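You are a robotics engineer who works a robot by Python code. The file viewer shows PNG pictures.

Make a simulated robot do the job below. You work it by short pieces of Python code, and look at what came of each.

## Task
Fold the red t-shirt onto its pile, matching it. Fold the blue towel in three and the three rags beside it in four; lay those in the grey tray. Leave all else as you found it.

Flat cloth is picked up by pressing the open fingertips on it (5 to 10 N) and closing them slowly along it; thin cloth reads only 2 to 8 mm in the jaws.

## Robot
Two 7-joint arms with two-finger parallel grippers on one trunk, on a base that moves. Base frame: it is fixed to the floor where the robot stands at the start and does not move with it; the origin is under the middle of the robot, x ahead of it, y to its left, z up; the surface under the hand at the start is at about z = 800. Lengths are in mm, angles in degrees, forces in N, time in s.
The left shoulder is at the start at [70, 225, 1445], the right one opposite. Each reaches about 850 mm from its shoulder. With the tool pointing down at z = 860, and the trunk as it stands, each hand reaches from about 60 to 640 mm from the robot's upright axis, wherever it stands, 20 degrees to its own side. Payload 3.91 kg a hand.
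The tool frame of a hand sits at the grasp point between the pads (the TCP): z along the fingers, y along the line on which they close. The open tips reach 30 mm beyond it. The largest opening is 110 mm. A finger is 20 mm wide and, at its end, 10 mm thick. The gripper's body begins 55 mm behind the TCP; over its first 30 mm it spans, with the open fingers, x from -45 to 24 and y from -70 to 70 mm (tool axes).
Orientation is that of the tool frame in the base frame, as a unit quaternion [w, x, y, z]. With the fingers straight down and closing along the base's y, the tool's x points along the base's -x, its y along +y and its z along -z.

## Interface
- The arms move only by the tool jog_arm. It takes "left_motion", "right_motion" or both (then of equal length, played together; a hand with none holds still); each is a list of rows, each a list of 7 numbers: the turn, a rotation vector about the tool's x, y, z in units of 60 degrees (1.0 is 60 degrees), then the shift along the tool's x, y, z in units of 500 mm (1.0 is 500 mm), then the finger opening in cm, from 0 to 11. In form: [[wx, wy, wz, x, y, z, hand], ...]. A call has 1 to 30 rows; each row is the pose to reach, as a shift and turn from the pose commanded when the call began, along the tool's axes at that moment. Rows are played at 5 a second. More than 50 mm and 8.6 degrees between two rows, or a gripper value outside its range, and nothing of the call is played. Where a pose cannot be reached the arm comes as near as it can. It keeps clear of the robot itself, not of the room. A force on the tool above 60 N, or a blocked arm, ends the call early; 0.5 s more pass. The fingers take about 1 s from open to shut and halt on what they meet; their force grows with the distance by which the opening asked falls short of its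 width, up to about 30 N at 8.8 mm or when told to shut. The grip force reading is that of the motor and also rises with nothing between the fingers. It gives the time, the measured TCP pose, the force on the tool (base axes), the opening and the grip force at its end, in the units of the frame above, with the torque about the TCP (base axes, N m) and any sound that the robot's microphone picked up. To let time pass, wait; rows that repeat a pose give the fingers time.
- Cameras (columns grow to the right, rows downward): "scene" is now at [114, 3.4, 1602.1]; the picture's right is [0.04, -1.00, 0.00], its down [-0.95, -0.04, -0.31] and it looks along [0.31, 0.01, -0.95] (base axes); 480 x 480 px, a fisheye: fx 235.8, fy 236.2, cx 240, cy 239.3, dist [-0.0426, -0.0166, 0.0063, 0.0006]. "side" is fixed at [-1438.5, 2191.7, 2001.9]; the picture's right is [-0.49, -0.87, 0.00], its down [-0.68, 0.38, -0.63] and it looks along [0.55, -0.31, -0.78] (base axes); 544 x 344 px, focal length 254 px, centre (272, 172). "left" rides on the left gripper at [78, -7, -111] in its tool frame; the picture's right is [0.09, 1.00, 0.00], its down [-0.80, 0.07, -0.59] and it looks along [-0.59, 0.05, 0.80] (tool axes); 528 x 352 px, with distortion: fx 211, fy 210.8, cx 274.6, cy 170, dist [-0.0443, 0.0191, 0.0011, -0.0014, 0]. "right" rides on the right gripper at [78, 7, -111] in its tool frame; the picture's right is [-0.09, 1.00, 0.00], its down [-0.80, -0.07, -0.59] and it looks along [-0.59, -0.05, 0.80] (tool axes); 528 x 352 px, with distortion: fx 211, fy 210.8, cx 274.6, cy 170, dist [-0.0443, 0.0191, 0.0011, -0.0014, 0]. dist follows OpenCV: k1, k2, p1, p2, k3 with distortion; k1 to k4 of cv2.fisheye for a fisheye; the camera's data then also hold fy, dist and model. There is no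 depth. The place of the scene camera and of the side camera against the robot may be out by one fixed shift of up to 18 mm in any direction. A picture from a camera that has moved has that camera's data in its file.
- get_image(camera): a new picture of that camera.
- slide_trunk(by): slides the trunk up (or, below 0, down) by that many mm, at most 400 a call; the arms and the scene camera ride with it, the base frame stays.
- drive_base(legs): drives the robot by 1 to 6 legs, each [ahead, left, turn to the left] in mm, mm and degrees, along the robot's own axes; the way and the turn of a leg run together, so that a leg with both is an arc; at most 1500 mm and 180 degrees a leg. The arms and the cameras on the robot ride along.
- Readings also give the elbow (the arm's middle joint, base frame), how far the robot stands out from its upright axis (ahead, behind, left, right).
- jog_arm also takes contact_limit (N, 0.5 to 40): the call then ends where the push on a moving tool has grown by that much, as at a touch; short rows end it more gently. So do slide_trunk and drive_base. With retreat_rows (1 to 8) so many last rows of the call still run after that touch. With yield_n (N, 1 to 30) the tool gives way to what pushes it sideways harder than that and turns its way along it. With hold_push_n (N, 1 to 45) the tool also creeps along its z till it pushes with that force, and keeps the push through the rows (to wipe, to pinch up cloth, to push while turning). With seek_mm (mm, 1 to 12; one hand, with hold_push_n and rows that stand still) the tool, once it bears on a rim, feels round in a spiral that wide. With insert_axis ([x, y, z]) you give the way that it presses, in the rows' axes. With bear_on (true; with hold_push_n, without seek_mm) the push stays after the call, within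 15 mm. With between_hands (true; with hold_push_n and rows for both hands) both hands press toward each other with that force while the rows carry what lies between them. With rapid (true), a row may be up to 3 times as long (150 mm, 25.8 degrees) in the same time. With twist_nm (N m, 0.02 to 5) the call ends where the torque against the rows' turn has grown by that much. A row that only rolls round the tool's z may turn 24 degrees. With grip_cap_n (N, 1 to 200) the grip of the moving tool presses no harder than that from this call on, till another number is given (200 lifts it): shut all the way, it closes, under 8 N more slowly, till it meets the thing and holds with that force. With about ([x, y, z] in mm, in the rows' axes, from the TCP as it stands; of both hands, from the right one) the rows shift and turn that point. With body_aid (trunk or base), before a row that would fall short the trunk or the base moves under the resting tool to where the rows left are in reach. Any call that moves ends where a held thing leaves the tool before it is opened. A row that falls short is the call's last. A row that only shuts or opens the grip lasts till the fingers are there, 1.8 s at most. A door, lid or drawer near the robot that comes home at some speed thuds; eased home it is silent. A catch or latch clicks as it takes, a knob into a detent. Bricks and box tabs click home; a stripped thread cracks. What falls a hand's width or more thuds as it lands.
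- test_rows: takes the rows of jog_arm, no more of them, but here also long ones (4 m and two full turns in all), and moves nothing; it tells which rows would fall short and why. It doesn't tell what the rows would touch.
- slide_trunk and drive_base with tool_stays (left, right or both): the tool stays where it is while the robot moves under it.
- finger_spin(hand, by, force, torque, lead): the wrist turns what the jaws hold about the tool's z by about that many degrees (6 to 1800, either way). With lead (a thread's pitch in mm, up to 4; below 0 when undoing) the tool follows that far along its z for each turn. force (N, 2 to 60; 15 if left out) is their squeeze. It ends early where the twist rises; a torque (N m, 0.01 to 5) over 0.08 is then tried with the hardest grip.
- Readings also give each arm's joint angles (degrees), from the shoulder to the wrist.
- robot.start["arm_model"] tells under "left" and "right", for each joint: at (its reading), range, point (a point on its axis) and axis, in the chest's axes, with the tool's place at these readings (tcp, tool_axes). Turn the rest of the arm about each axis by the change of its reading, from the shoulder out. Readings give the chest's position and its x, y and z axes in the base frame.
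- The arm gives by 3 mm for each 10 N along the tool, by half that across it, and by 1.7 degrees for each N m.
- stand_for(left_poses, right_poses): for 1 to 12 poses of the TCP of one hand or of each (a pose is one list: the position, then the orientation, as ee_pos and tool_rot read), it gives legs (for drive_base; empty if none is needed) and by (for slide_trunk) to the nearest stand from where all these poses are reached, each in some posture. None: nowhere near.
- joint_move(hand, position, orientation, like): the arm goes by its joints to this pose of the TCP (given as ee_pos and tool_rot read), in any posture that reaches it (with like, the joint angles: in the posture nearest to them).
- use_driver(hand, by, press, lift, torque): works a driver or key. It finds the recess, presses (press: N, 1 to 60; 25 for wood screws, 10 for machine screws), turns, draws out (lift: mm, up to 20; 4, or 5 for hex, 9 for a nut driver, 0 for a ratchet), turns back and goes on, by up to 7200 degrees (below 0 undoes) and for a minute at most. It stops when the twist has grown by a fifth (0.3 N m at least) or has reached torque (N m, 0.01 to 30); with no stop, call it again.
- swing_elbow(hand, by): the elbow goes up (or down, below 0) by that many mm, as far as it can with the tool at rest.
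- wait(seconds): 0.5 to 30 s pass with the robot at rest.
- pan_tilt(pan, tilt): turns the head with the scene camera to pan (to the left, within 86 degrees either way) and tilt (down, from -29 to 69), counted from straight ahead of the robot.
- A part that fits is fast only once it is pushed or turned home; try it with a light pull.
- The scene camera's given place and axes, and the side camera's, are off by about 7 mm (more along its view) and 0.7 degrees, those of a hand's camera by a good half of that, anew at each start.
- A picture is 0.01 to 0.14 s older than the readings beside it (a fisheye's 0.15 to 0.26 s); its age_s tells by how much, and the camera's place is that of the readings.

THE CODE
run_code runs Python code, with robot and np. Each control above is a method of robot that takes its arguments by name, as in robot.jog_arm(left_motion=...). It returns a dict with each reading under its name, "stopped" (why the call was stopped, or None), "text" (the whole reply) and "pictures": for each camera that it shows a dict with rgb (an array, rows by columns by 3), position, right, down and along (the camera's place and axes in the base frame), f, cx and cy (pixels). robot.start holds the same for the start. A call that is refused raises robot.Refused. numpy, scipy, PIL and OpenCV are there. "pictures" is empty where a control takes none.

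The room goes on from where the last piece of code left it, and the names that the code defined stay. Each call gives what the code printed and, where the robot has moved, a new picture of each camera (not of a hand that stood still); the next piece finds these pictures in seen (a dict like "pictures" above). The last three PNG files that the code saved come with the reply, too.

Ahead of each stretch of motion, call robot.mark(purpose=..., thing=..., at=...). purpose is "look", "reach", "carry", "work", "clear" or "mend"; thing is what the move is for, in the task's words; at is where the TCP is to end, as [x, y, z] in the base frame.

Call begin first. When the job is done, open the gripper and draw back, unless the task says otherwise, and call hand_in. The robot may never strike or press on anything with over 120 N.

Request:
begin()

```text
The code runs in /workdir/runs/start0.
t: 0.0
left_ee_pos: [416.4, 297.4, 950.3]
left_tool_rot: [-0.001, 0.0, 1.0, 0.0]
left_ft_force: [0.0, 0.0, 0.0]
left_ft_torque: [0.0, 0.0, 0.0]
left_width: 109.9
left_grasp_force: 0.1
left_joint angles: [-5.5, -1.0, 11.3, 98.3, 2.0, -92.7, -13.3]
left_elbow: [61.0, 224.0, 1144.0]
right_ee_pos: [365.6, -86.8, 1022.4]
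right_tool_rot: [0.0, 0.0, 1.0, 0.0]
right_ft_force: [0.0, 0.0, 0.0]
right_ft_torque: [0.0, 0.0, 0.0]
right_width: 109.9
right_grasp_force: 0.2
right_joint angles: [-8.7, 4.1, -24.9, 113.6, -0.1, -103.8, 25.3]
right_elbow: [42.0, -238.0, 1146.1]
trunk travel left (down, up): [-940.0, 0.0]
robot x, y, heading: [-2.4, 1.7, -0.3]
stands out: [460.0, 260.0, 370.0, 300.0]
chest position: [3.5, 0.7, 1444.8]
chest axes: [[1.0, 0.0, -0.0024], [0.0, 1.0, -0.0005], [0.0024, 0.0005, 1.0]]
head pan, tilt: [2.5, 71.7]
at 0 s; pictures: scene, right, left, side
```

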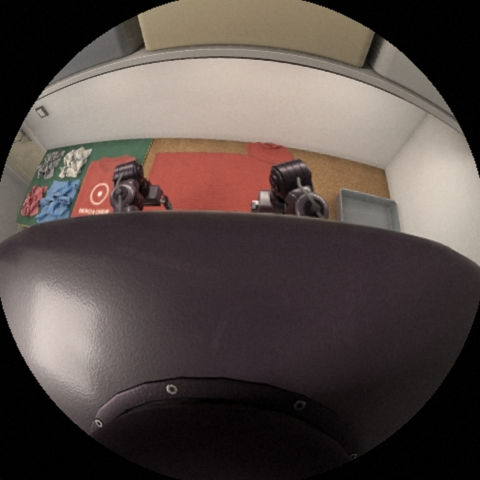

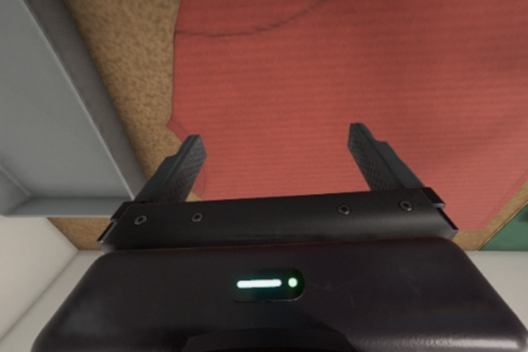

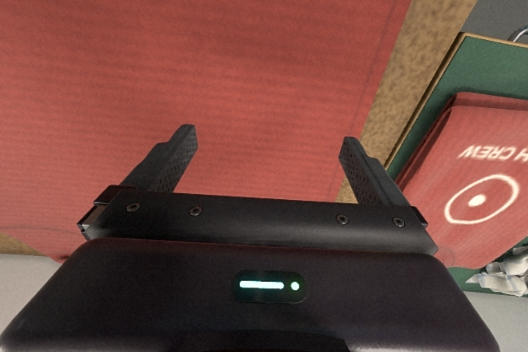

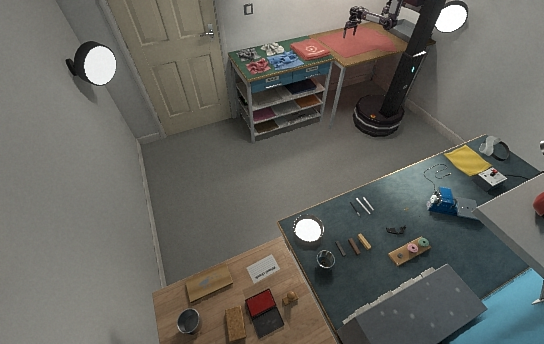

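```python
import numpy as np, cv2
from PIL import Image
print(robot.start.keys())
for k,v in robot.start['pictures'].items():
    print(k,{a:(b if a!='rgb' else b.shape) for a,b in v.items()})
def save(name,img,box=None,s=3):
    im=Image.fromarray(img)
    if box: im=im.crop(box)
    im=im.resize((int(im.width*s),int(im.height*s)),Image.LANCZOS); im.save(name)
P=robot.start['pictures']
save('a.png',P['scene']['rgb'],(0,100,480,260),3.5)
save('b.png',P['side']['rgb'],(210,0,480,160),5)
print(robot.start['arm_model'])
```

```text
dict_keys(['stopped', 'text', 't', 'left_ee_pos', 'left_tool_rot', 'left_ft_force', 'left_ft_torque', 'left_width', 'left_grasp_force', 'left_joint angles', 'left_elbow', 'right_ee_pos', 'right_tool_rot', 'right_ft_force', 'right_ft_torque', 'right_width', 'right_grasp_force', 'right_joint angles', 'right_elbow', 'trunk travel left (down, up)', 'robot x, y, heading', 'stands out', 'chest position', 'chest axes', 'head pan, tilt', 'pictures', 'arm_model'])
scene {'position': array([ 114. ,    3.4, 1602.1]), 'right': array([ 4.280e-02, -9.991e-01,  4.000e-04]), 'down': array([-0.9492, -0.0408, -0.3119]), 'along': array([ 0.3116,  0.013 , -0.9501]), 'f': 235.8, 'cx': 240.0, 'cy': 239.3, 'fy': 236.2, 'dist': array([-0.0426, -0.0166,  0.0063,  0.0006]), 'model': 'fisheye', 'age_s': 0.247, 'rgb': (480, 480, 3)}
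right {'position': array([ 288.2,  -80.1, 1134.4]), 'right': array([ 0.0885,  0.9961, -0.0011]), 'down': array([ 0.8009, -0.0705,  0.5946]), 'along': array([ 0.5922, -0.0536, -0.804 ]), 'f': 211.0, 'cx': 274.6, 'cy': 170.0, 'fy': 210.8, 'dist': array([-0.0443,  0.0191,  0.0011, -0.0014,  0.    ]), 'model': 'radial', 'age_s': 0.033, 'rgb': (352, 528, 3)}
left {'position': array([ 338.5,  289.9, 1060.9]), 'right': array([-8.750e-02,  9.961e-01, -7.000e-04]), 'down': array([0.8017, 0.0708, 0.5935]), 'along': array([ 0.5913,  0.0513, -0.8048]), 'f': 211.0, 'cx': 274.6, 'cy': 170.0, 'fy': 210.8, 'dist': array([-0.0443,  0.0191,  0.0011, -0.0014,  0.    ]), 'model': 'radial', 'age_s': 0.051, 'rgb': (352, 528, 3)}
side {'position': array([-1438.5,  2191.7,  2001.9]), 'right': array([-0.4873, -0.8733,  0.    ]), 'down': array([-0.6803,  0.3796, -0.627 ]), 'along': array([ 0.5475, -0.3055, -0.779 ]), 'f': 254.0, 'cx': 272.0, 'cy': 172.0, 'age_s': 0.114, 'rgb': (344, 544, 3)}
{'left': {'at': [-5.48, -1.02, 11.28, 98.3, 1.98, -92.67, -13.31], 'range': [[-66.0, 170.0], [-23.0, 147.0], [-147.0, 147.0], [2.0, 144.0], [-84.0, 84.0], [-115.0, 115.0], [-172.0, 172.0]], 'point': [[66.5, 154.3, 0.4], [66.5, 224.3, 0.5], [58.2, 222.7, -89.1], [58.1, 223.0, -300.1], [338.2, 279.1, -305.8], [411.1, 296.3, -302.0], [411.3, 296.4, -357.0]], 'axis': [[0.0, -1.0, -0.0005], [0.9957, 0.0, -0.0931], [0.093, 0.0172, 0.9955], [0.1964, -0.9805, -0.0014], [-0.0488, -0.0112, 0.9987], [0.2301, -0.9732, 0.0003], [-0.0036, -0.0005, 1.0]], 'slides': [False, False, False, False, False, False, False], 'tcp': [411.8, 296.4, -492.0], 'tool_axes': [[-1.0, 0.0001, -0.0036], [0.0001, 1.0, 0.0005], [0.0036, 0.0005, -1.0]]}, 'right': {'at': [-8.74, 4.15, -24.89, 113.64, -0.06, -103.85, 25.28], 'range': [[-66.0, 170.0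], [-23.0, 147.0], [-147.0, 147.0], [2.0, 144.0], [-84.0, 84.0], [-115.0, 115.0], [-172.0, 172.0]], 'point': [[66.5, -155.7, 0.3], [66.5, -225.7, 0.2], [53.1, -232.2, -88.5], [39.6, -238.9, -298.9], [294.1, -119.0, -248.9], [359.8, -87.9, -230.6], [360.1, -87.9, -285.6]], 'axis': [[0.0, -1.0, -0.0005], [-0.9887, -0.0001, 0.1497], [-0.1493, -0.0718, -0.9862], [0.426, -0.9047, 0.0014], [0.221, 0.1026, -0.9699], [0.4269, -0.9043, 0.0017], [0.0047, 0.0004, -1.0]], 'slides': [False, False, False, False, False, False, False], 'tcp': [360.7, -87.8, -420.6], 'tool_axes': [[-1.0, 0.0001, -0.0047], [0.0001, 1.0, 0.0004], [0.0047, 0.0004, -1.0]]}}
at 0 s; pictures: a.png, b.png
```

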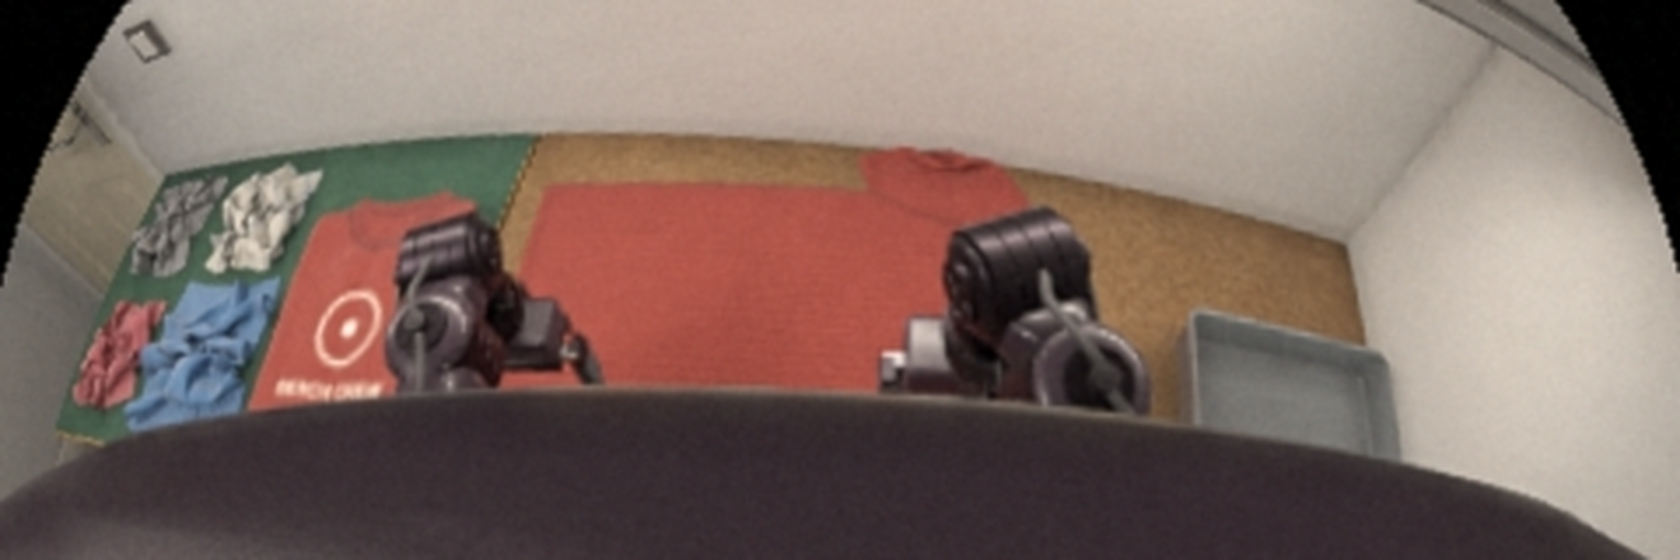

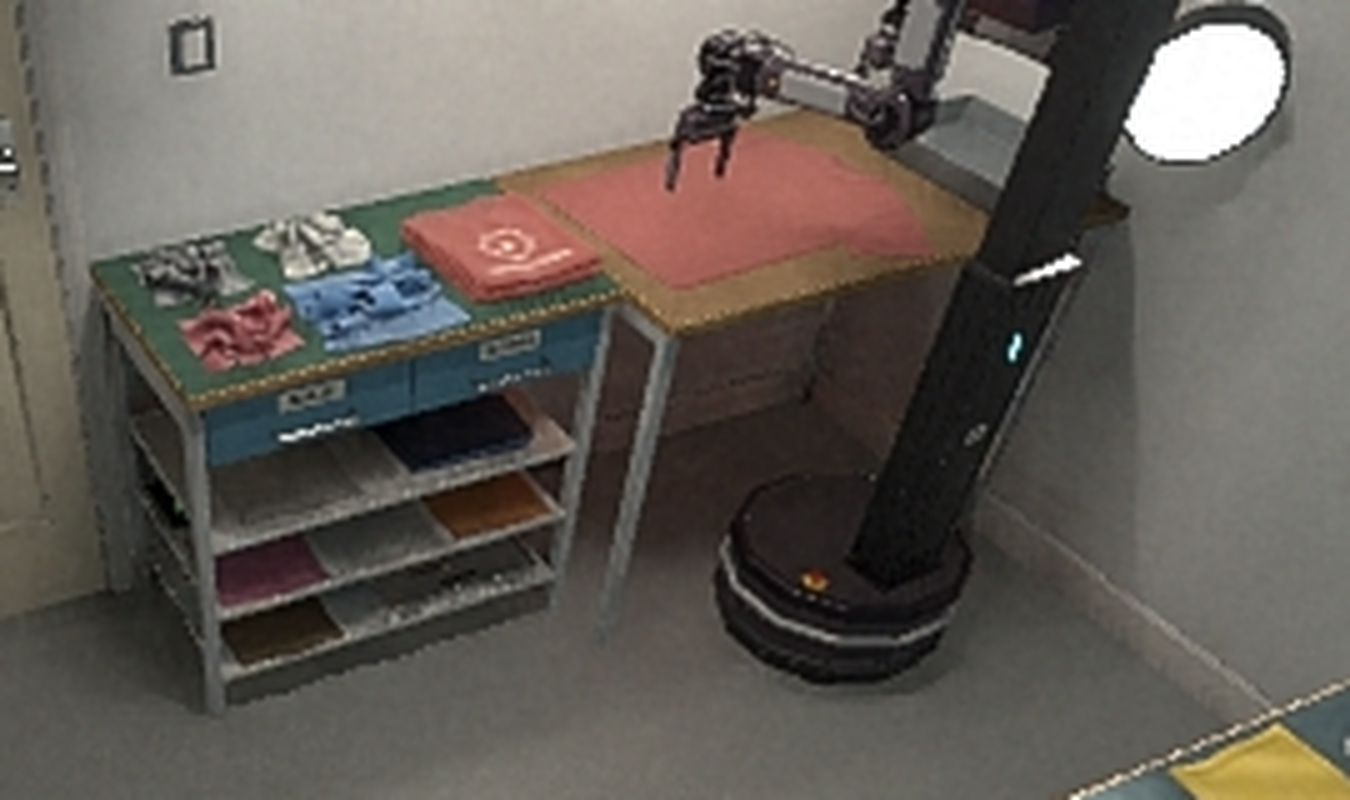

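```python
from PIL import ImageDraw
def proj(c,Pw):
    Pw=np.asarray(Pw,float); d=Pw-np.asarray(c['position'])
    X=d@np.asarray(c['right']);Y=d@np.asarray(c['down']);Z=d@np.asarray(c['along'])
    f=c['f'];fy=c.get('fy',f);m=c.get('model')
    if m=='fisheye':
        r=np.hypot(X,Y)+1e-9;th=np.arctan2(r,Z);k=c['dist']
        td=th*(1+k[0]*th**2+k[1]*th**4+k[2]*th**6+k[3]*th**8)
        u=c['cx']+f*td*X/r;v=c['cy']+fy*td*Y/r; ok=th<1.25
    else:
        ok=Z>1; Z=np.where(ok,Z,1); x=X/Z;y=Y/Z
        if 'dist' in c:
            k1,k2,p1,p2,k3=c['dist'];r2=x*x+y*y; ok=ok&(r2<3.2)
            s=1+k1*r2+k2*r2*r2+k3*r2**3
            x,y=x*s+2*p1*x*y+p2*(r2+2*x*x),y*s+p1*(r2+2*y*y)+2*p2*x*y
        u=c['cx']+f*x;v=c['cy']+fy*y
    return u,v,ok
def ray(c,u,v):
    f=c['f'];fy=c.get('fy',f);K=np.array([[f,0,c['cx']],[0,fy,c['cy']],[0,0,1.]])
    p=np.array([[[u,v]]],float)
    if c.get('model')=='fisheye': x,y=cv2.fisheye.undistortPoints(p,K,np.asarray(c['dist'],float))[0,0]
    elif 'dist' in c: x,y=cv2.undistortPointsIter(p,K,np.asarray(c['dist'],float),None,None,(3,50,1e-9))[0,0]
    else: x,y=(u-c['cx'])/f,(v-c['cy'])/fy
    d=x*np.asarray(c['right'])+y*np.asarray(c['down'])+np.asarray(c['along']); return d/np.linalg.norm(d)
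def unp(c,u,v,z=800):
    d=ray(c,u,v);p=np.asarray(c['position']);return p+d*(z-p[2])/d[2]
def tri(obs):
    A=np.zeros((3,3));b=np.zeros(3)
    for c,u,v in obs:
        d=ray(c,u,v);M=np.eye(3)-np.outer(d,d);A+=M;b+=M@np.asarray(c['position'])
    return np.linalg.solve(A,b)
def ortho(c,xr,yr,z=800,s=1.0,name=None,grid=100,pts=None,gain=1.0):
    # up = +x, left = +y
    xs=np.arange(xr[1],xr[0],-1/s);ys=np.arange(yr[1],yr[0],-1/s)
    X,Y=np.meshgrid(xs,ys,indexing='ij');Pw=np.stack([X,Y,np.full_like(X,z)],-1)
    u,v,ok=proj(c,Pw)
    o=cv2.remap(c['rgb'],u.astype(np.float32),v.astype(np.float32),cv2.INTER_CUBIC);o[~ok]=0
    if gain!=1: o=np.clip(o*float(gain),0,255).astype(np.uint8)
    if name is None: return o
    im=Image.fromarray(o);d=ImageDraw.Draw(im,'RGBA')
    if grid:
        for x in range(int(np.ceil(xr[0]/grid))*grid,int(xr[1])+1,grid):
            r=(xr[1]-x)*s;d.line([(0,r),(im.width,r)],fill=(255,255,0,60));d.text((2,r+1),str(x),fill=(255,255,0,255))
        for y in range(int(np.ceil(yr[0]/grid))*grid,int(yr[1])+1,grid):
            q=(yr[1]-y)*s;d.line([(q,0),(q,im.height)],fill=(255,255,0,60));d.text((q+2,2),str(y),fill=(255,255,0,255))
    for p in (pts or []):
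        q=(yr[1]-p[1])*s;r=(xr[1]-p[0])*s;d.ellipse([q-4,r-4,q+4,r+4],outline=(0,255,255,255))
    im.save(name);return o
ortho(P['scene'],(100,950),(-800,1350),s=0.8,name='a.png')
ortho(P['side'],(0,950),(-800,1350),s=0.8,name='b.png')
l=ortho(P['left'],(100,950),(-800,1350),s=0.8,name='c.png');
r=ortho(P['right'],(100,950),(-800,1350),s=0.8)
w=l.shape[1];m=l.copy();m[:,int((1350-80)*.8):]=r[:,int((1350-80)*.8):]
Image.fromarray(m).save('c.png')
```

```text
at 0 s; pictures: a.png, b.png, c.png
```

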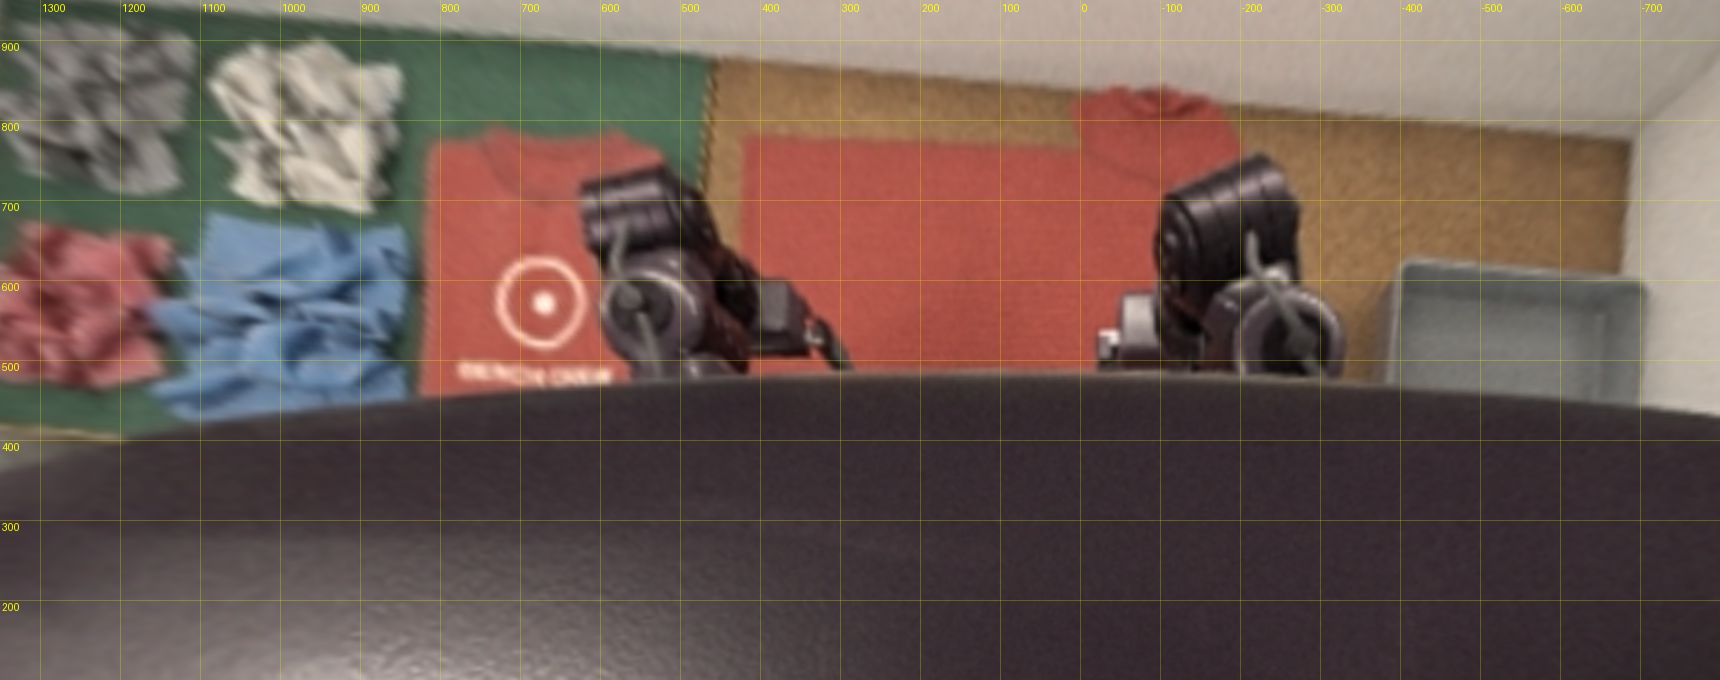

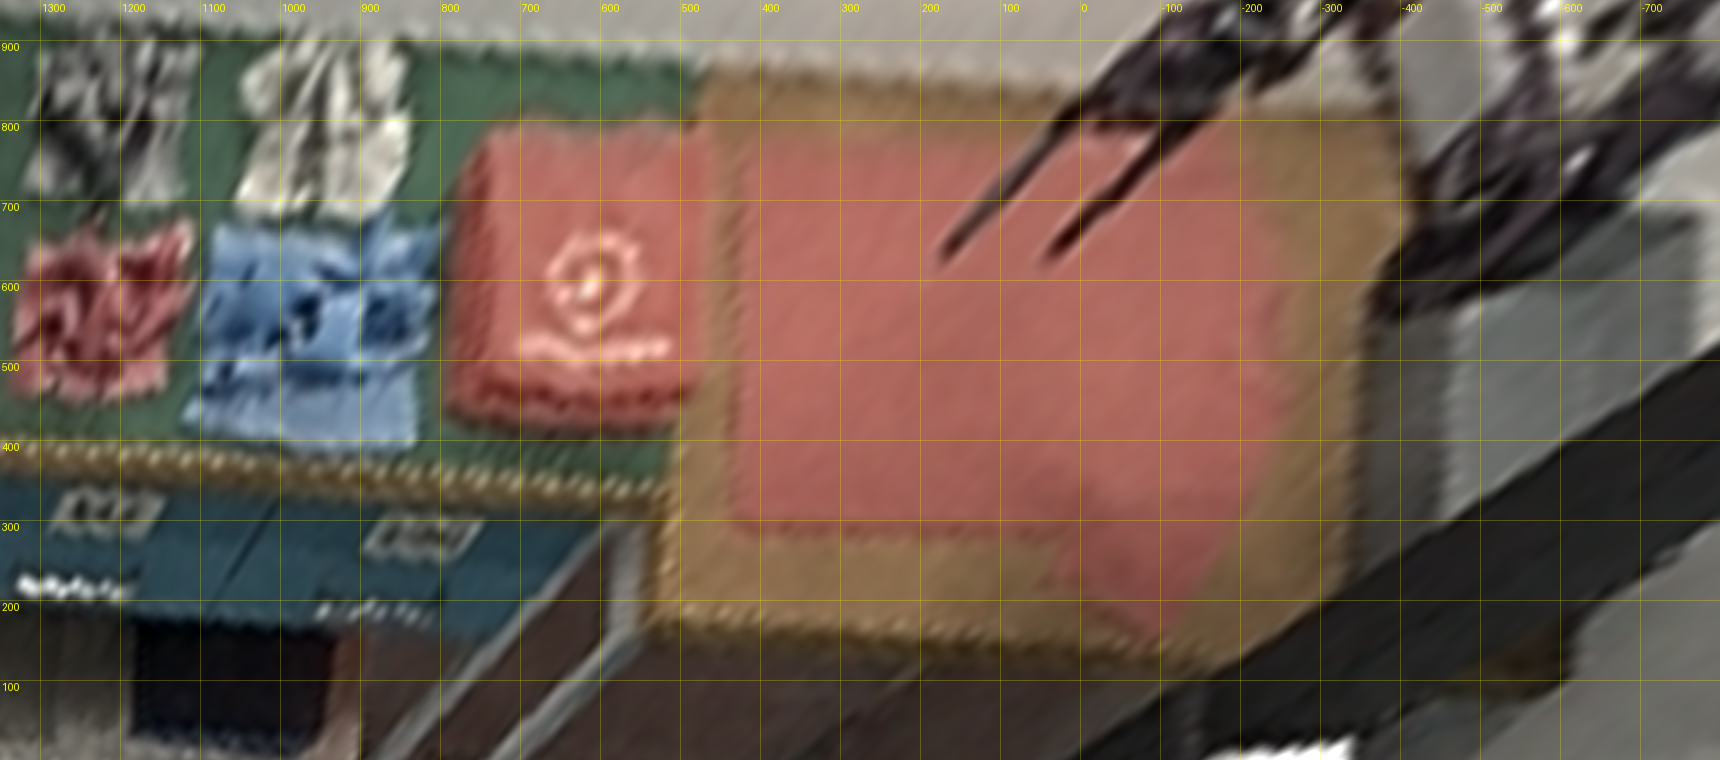

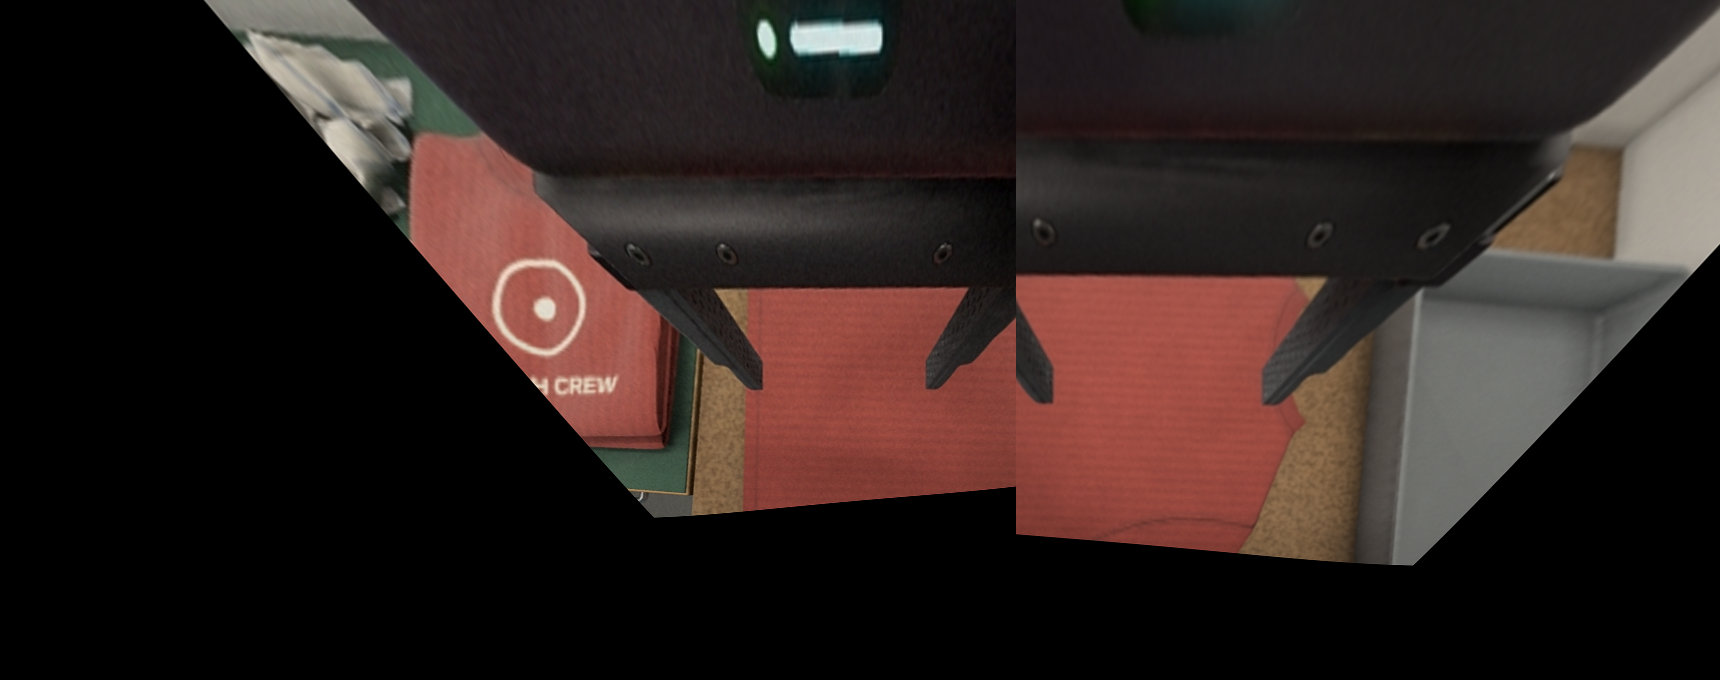

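```python
import time
robot.mark(purpose="look",thing="red t-shirt and its pile",at=[416,297,950])
r=robot.pan_tilt(pan=15,tilt=45)
print(r['text'])
c=robot.get_image(camera='scene')['pictures']['scene']
print({a:(b if a!='rgb' else b.shape) for a,b in c.items()})
S1=c
ortho(c,(100,950),(-800,1350),s=0.7,name='a.png')
```

```text
t: 1.3
left_ee_pos: [416.4, 297.8, 950.5]
left_tool_rot: [-0.001, 0.0, 1.0, -0.001]
left_ft_force: [-0.1, 0.0, -0.3]
left_ft_torque: [-0.03, -0.06, -0.01]
left_width: 109.9
left_grasp_force: 0.1
left_joint angles: [-5.4, -1.0, 11.4, 98.3, 1.9, -92.8, -13.4]
left_elbow: [61.0, 224.0, 1144.0]
right_ee_pos: [365.8, -87.0, 1022.1]
right_tool_rot: [-0.001, 0.0, 1.0, -0.001]
right_ft_force: [0.7, -0.1, 0.1]
right_ft_torque: [-0.04, 0.18, 0.04]
right_width: 109.9
right_grasp_force: 0.1
right_joint angles: [-8.7, 4.1, -24.8, 113.6, -0.1, -103.9, 25.2]
right_elbow: [43.0, -238.0, 1146.0]
trunk travel left (down, up): [-940.0, 0.0]
robot x, y, heading: [-2.4, 1.7, -0.3]
stands out: [460.0, 260.0, 370.0, 300.0]
chest position: [3.5, 0.7, 1444.8]
chest axes: [[1.0, 0.0, -0.0024], [0.0, 1.0, -0.0005], [0.0024, 0.0005, 1.0]]
head pan, tilt: [15.0, 45.1]
{'position': array([ 150.2,   26.7, 1639.7]), 'right': array([ 2.591e-01, -9.658e-01, -1.000e-04]), 'down': array([-0.6864, -0.1841, -0.7035]), 'along': array([ 0.6795,  0.1824, -0.7106]), 'f': 235.8, 'cx': 240.0, 'cy': 239.3, 'fy': 236.2, 'dist': array([-0.0426, -0.0166,  0.0063,  0.0006]), 'model': 'fisheye', 'age_s': 0.237, 'rgb': (480, 480, 3)}
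at 1 s; pictures: scene, side, a.png
```

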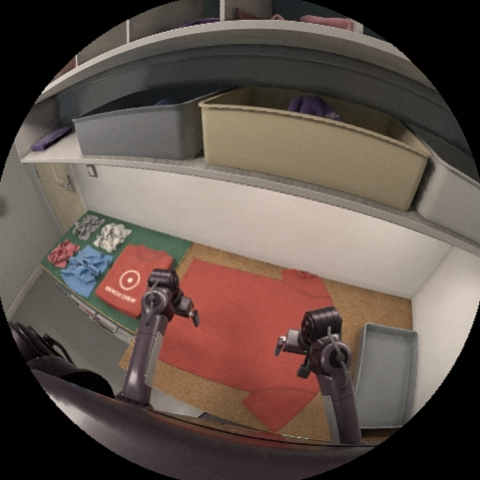

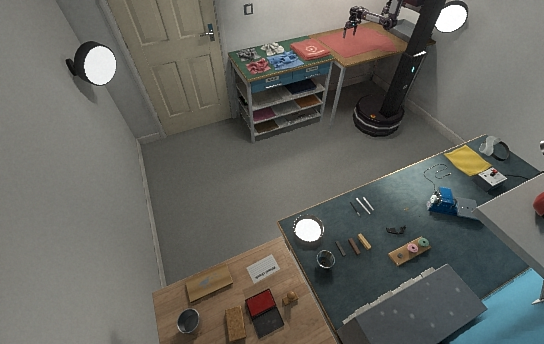

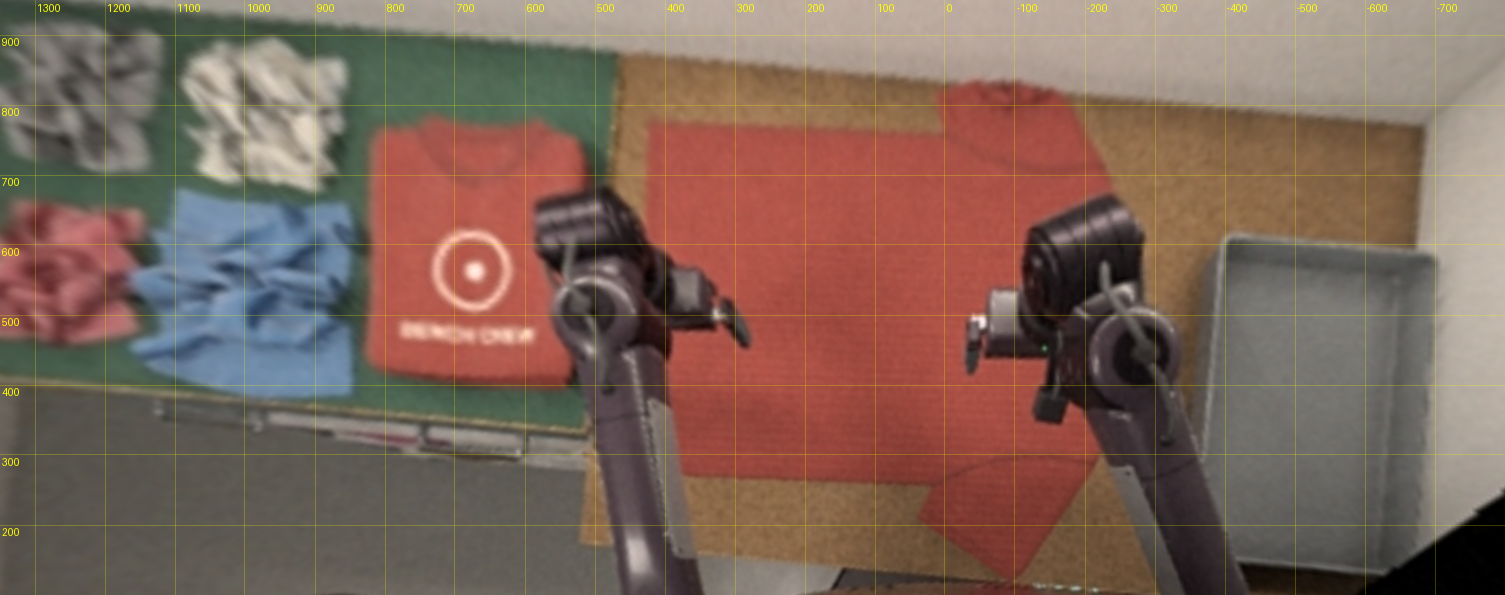

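```python
S0=P['scene']
save('a.png',S0['rgb'],(0,0,480,240),3)
save('b.png',S1['rgb'],(0,60,480,460),3)
print(tri([(S0,147,49),(S1,205,163)]),tri([(S0,363,66),(S1,408,208)]))
```

```text
[ 499.45202206  182.41291995 1451.39019166] [ 501.69165791 -199.49822577 1437.83193587]
at 1 s; pictures: a.png, b.png
```

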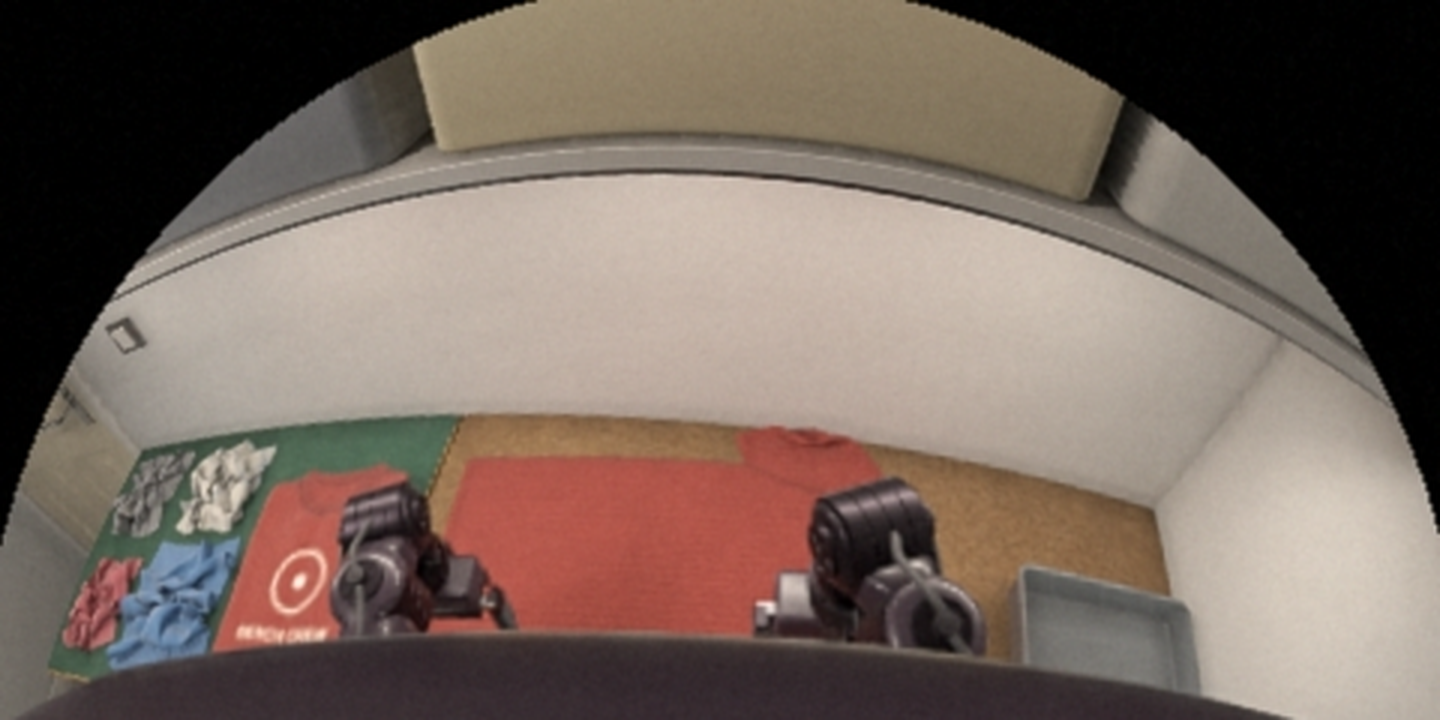

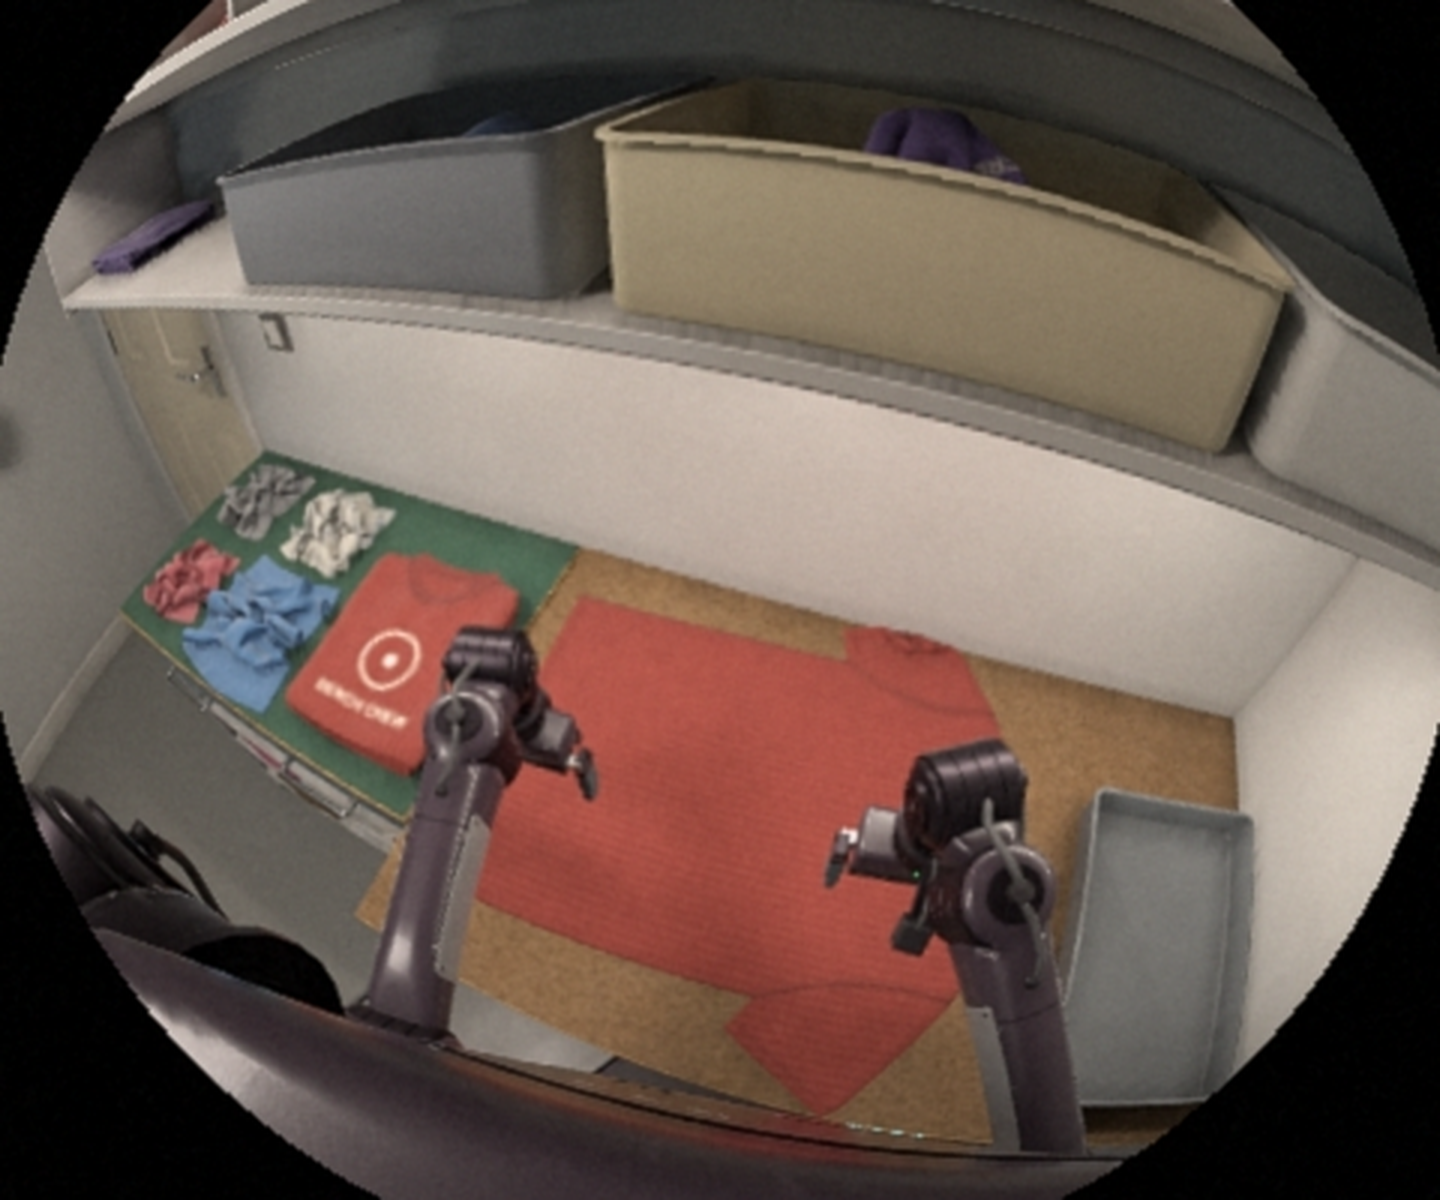

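```python
def grab(cam,n=4):
    cs=[robot.get_image(camera=cam)['pictures'][cam] for _ in range(n)]
    c=dict(cs[-1]);c['rgb']=np.mean([x['rgb'].astype(float) for x in cs],0).round().astype(np.uint8);return c
S1=grab('scene');L0=grab('left');R0=grab('right');D0=grab('side')
def blob(c,u,v,r=3):
    g=c['rgb'][:,:,1].astype(float);sub=g[v-r:v+r+1,u-r:u+r+1];w=np.clip(sub-np.percentile(sub,50),0,None)**2
    yy,xx=np.mgrid[v-r:v+r+1,u-r:u+r+1];return (w*xx).sum()/w.sum(),(w*yy).sum()/w.sum()
a=blob(L0,478,201,9);b=blob(S1,130,279,3);d=blob(D0,311,48,2);print(a,b,d)
print(tri([(L0,*a),(S1,*b)]),tri([(L0,*a),(D0,*d)]),tri([(S1,*b),(D0,*d)]))
ortho(S1,(300,900),(400,900),z=845,s=1.5,name='a.png',grid=50)
ortho(L0,(300,900),(400,900),z=845,s=1.5,name='b.png',grid=50)
ortho(S1,(50,900),(-400,550),z=802,s=1.3,name='c.png',grid=50)
```

```text
(np.float64(476.5348806307034), np.float64(200.1530604096963)) (np.float64(129.58411827294617), np.float64(279.66594612756904)) (np.float64(310.79903978052124), np.float64(48.12656958953255))
[566.30097573 674.52530246 796.17940082] [552.48035242 643.56929028 823.48991514] [549.36080068 649.07570954 831.58300763]
at 1 s; pictures: a.png, b.png, c.png
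```

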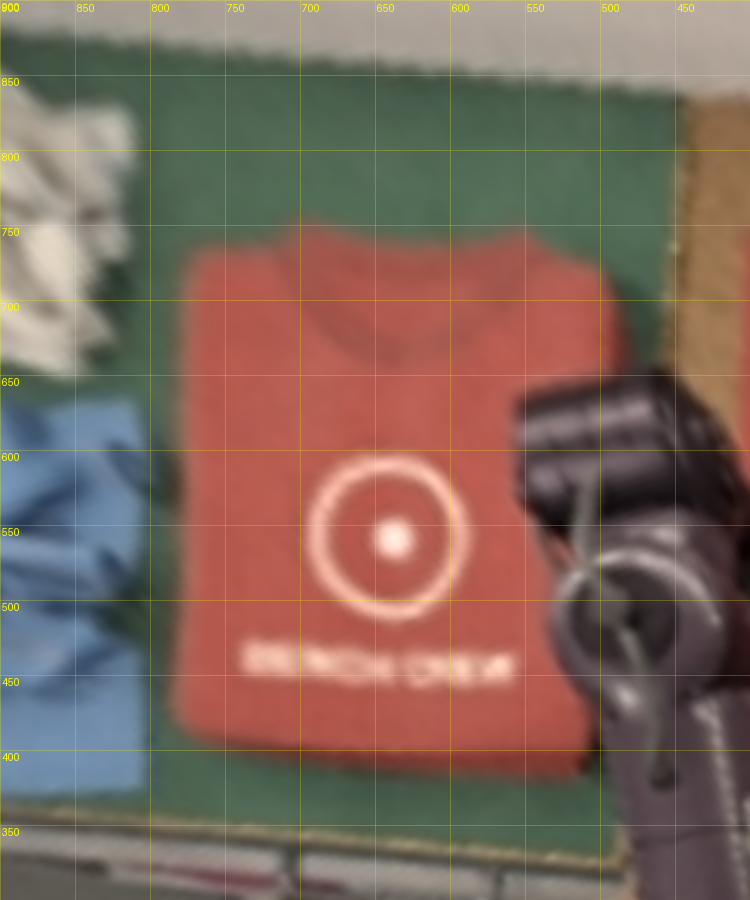

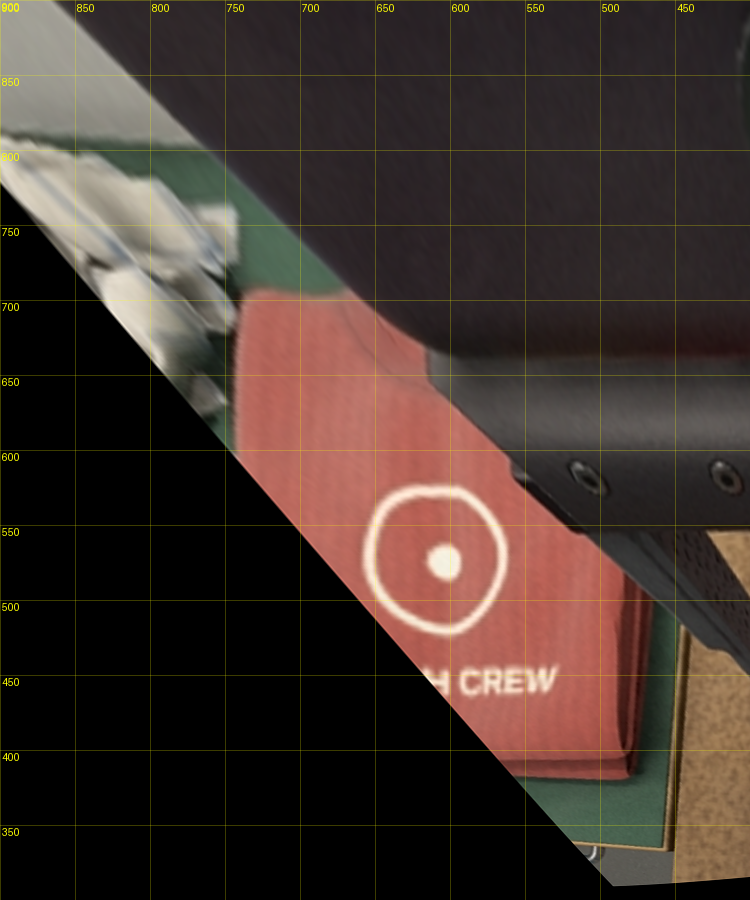

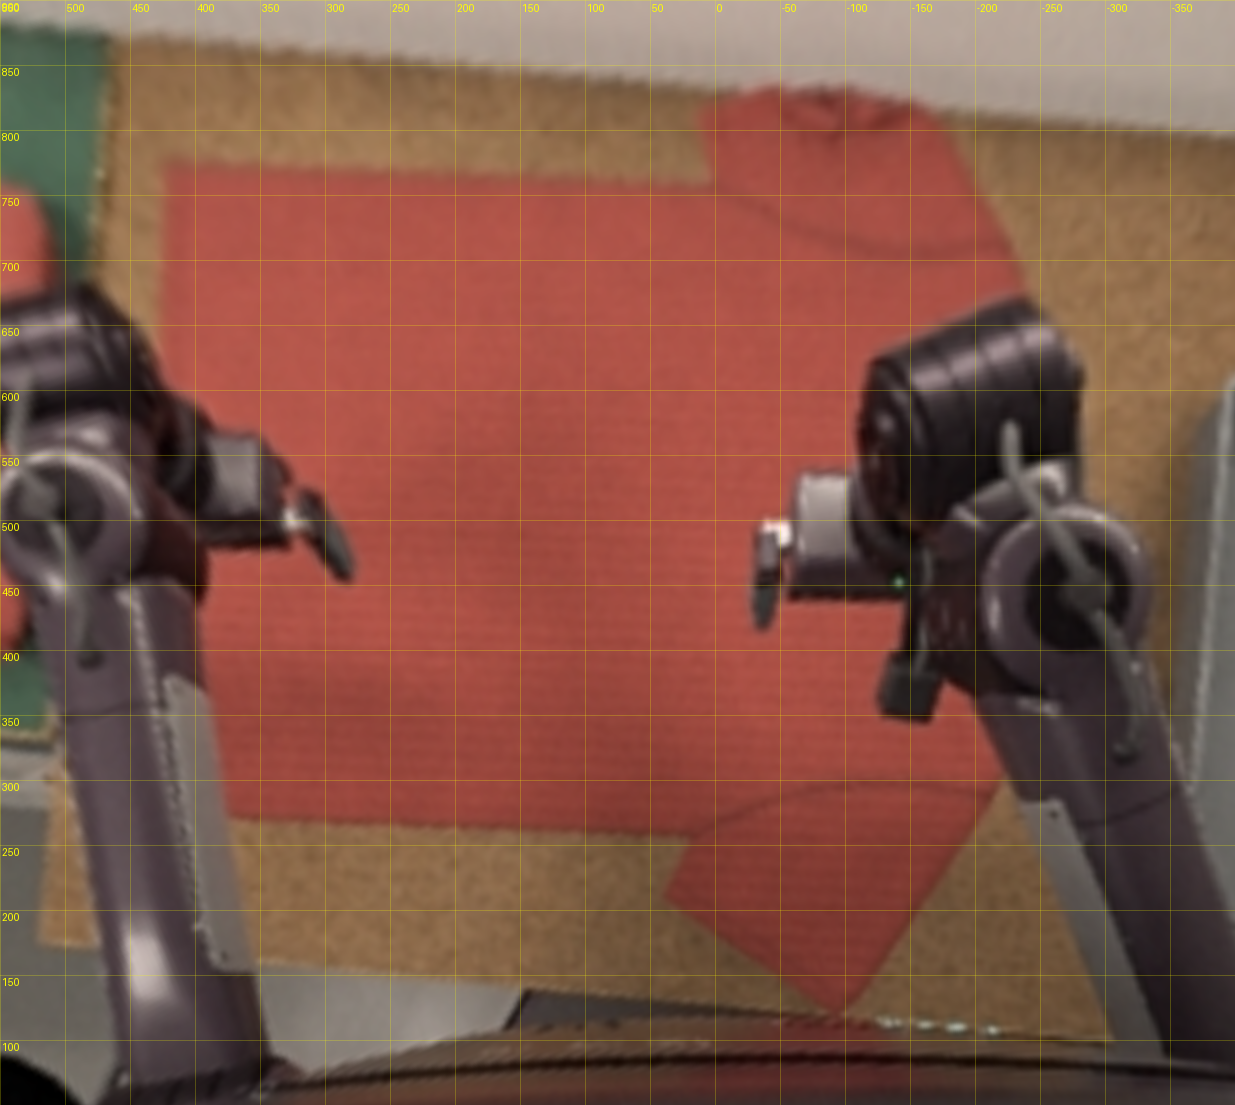

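```python
from scipy.spatial.transform import Rotation as Rot
ST=dict(r)
def Rq(q): return Rot.from_quat([q[1],q[2],q[3],q[0]]).as_matrix()
def qR(R):
    q=Rot.from_matrix(R).as_quat();return [q[3],q[0],q[1],q[2]]
def pose(h,st=None):
    st=st or ST;return np.array(st[h+'_ee_pos'],float),Rq(st[h+'_tool_rot'])
def over(c,pts,name,box=None,s=3):
    im=Image.fromarray(c['rgb']);box=box or (0,0,im.width,im.height);im=im.crop(box);im=im.resize((int(im.width*s),int(im.height*s)),Image.LANCZOS);d=ImageDraw.Draw(im)
    for p in pts:
        u,v,_=proj(c,p);x=(u+.5-box[0])*s;y=(v+.5-box[1])*s;d.ellipse([x-2,y-2,x+2,y+2],fill=(0,255,255))
    im.save(name)
def tips(h,st=None):
    p,R=pose(h,st);w=(st or ST)[h+'_width']/2
    return [p+R@np.array([a,s*(w+b),30]) for a in(-10,10) for s in(-1,1) for b in(0,10)]
over(L0,tips('left'),'a.png',(100,90,440,240),4)
over(R0,tips('right'),'b.png',(100,90,440,240),4)
over(S1,tips('left')+tips('right'),'c.png',(160,280,330,380),8)
```

```text
at 1 s; pictures: a.png, b.png, c.png
```

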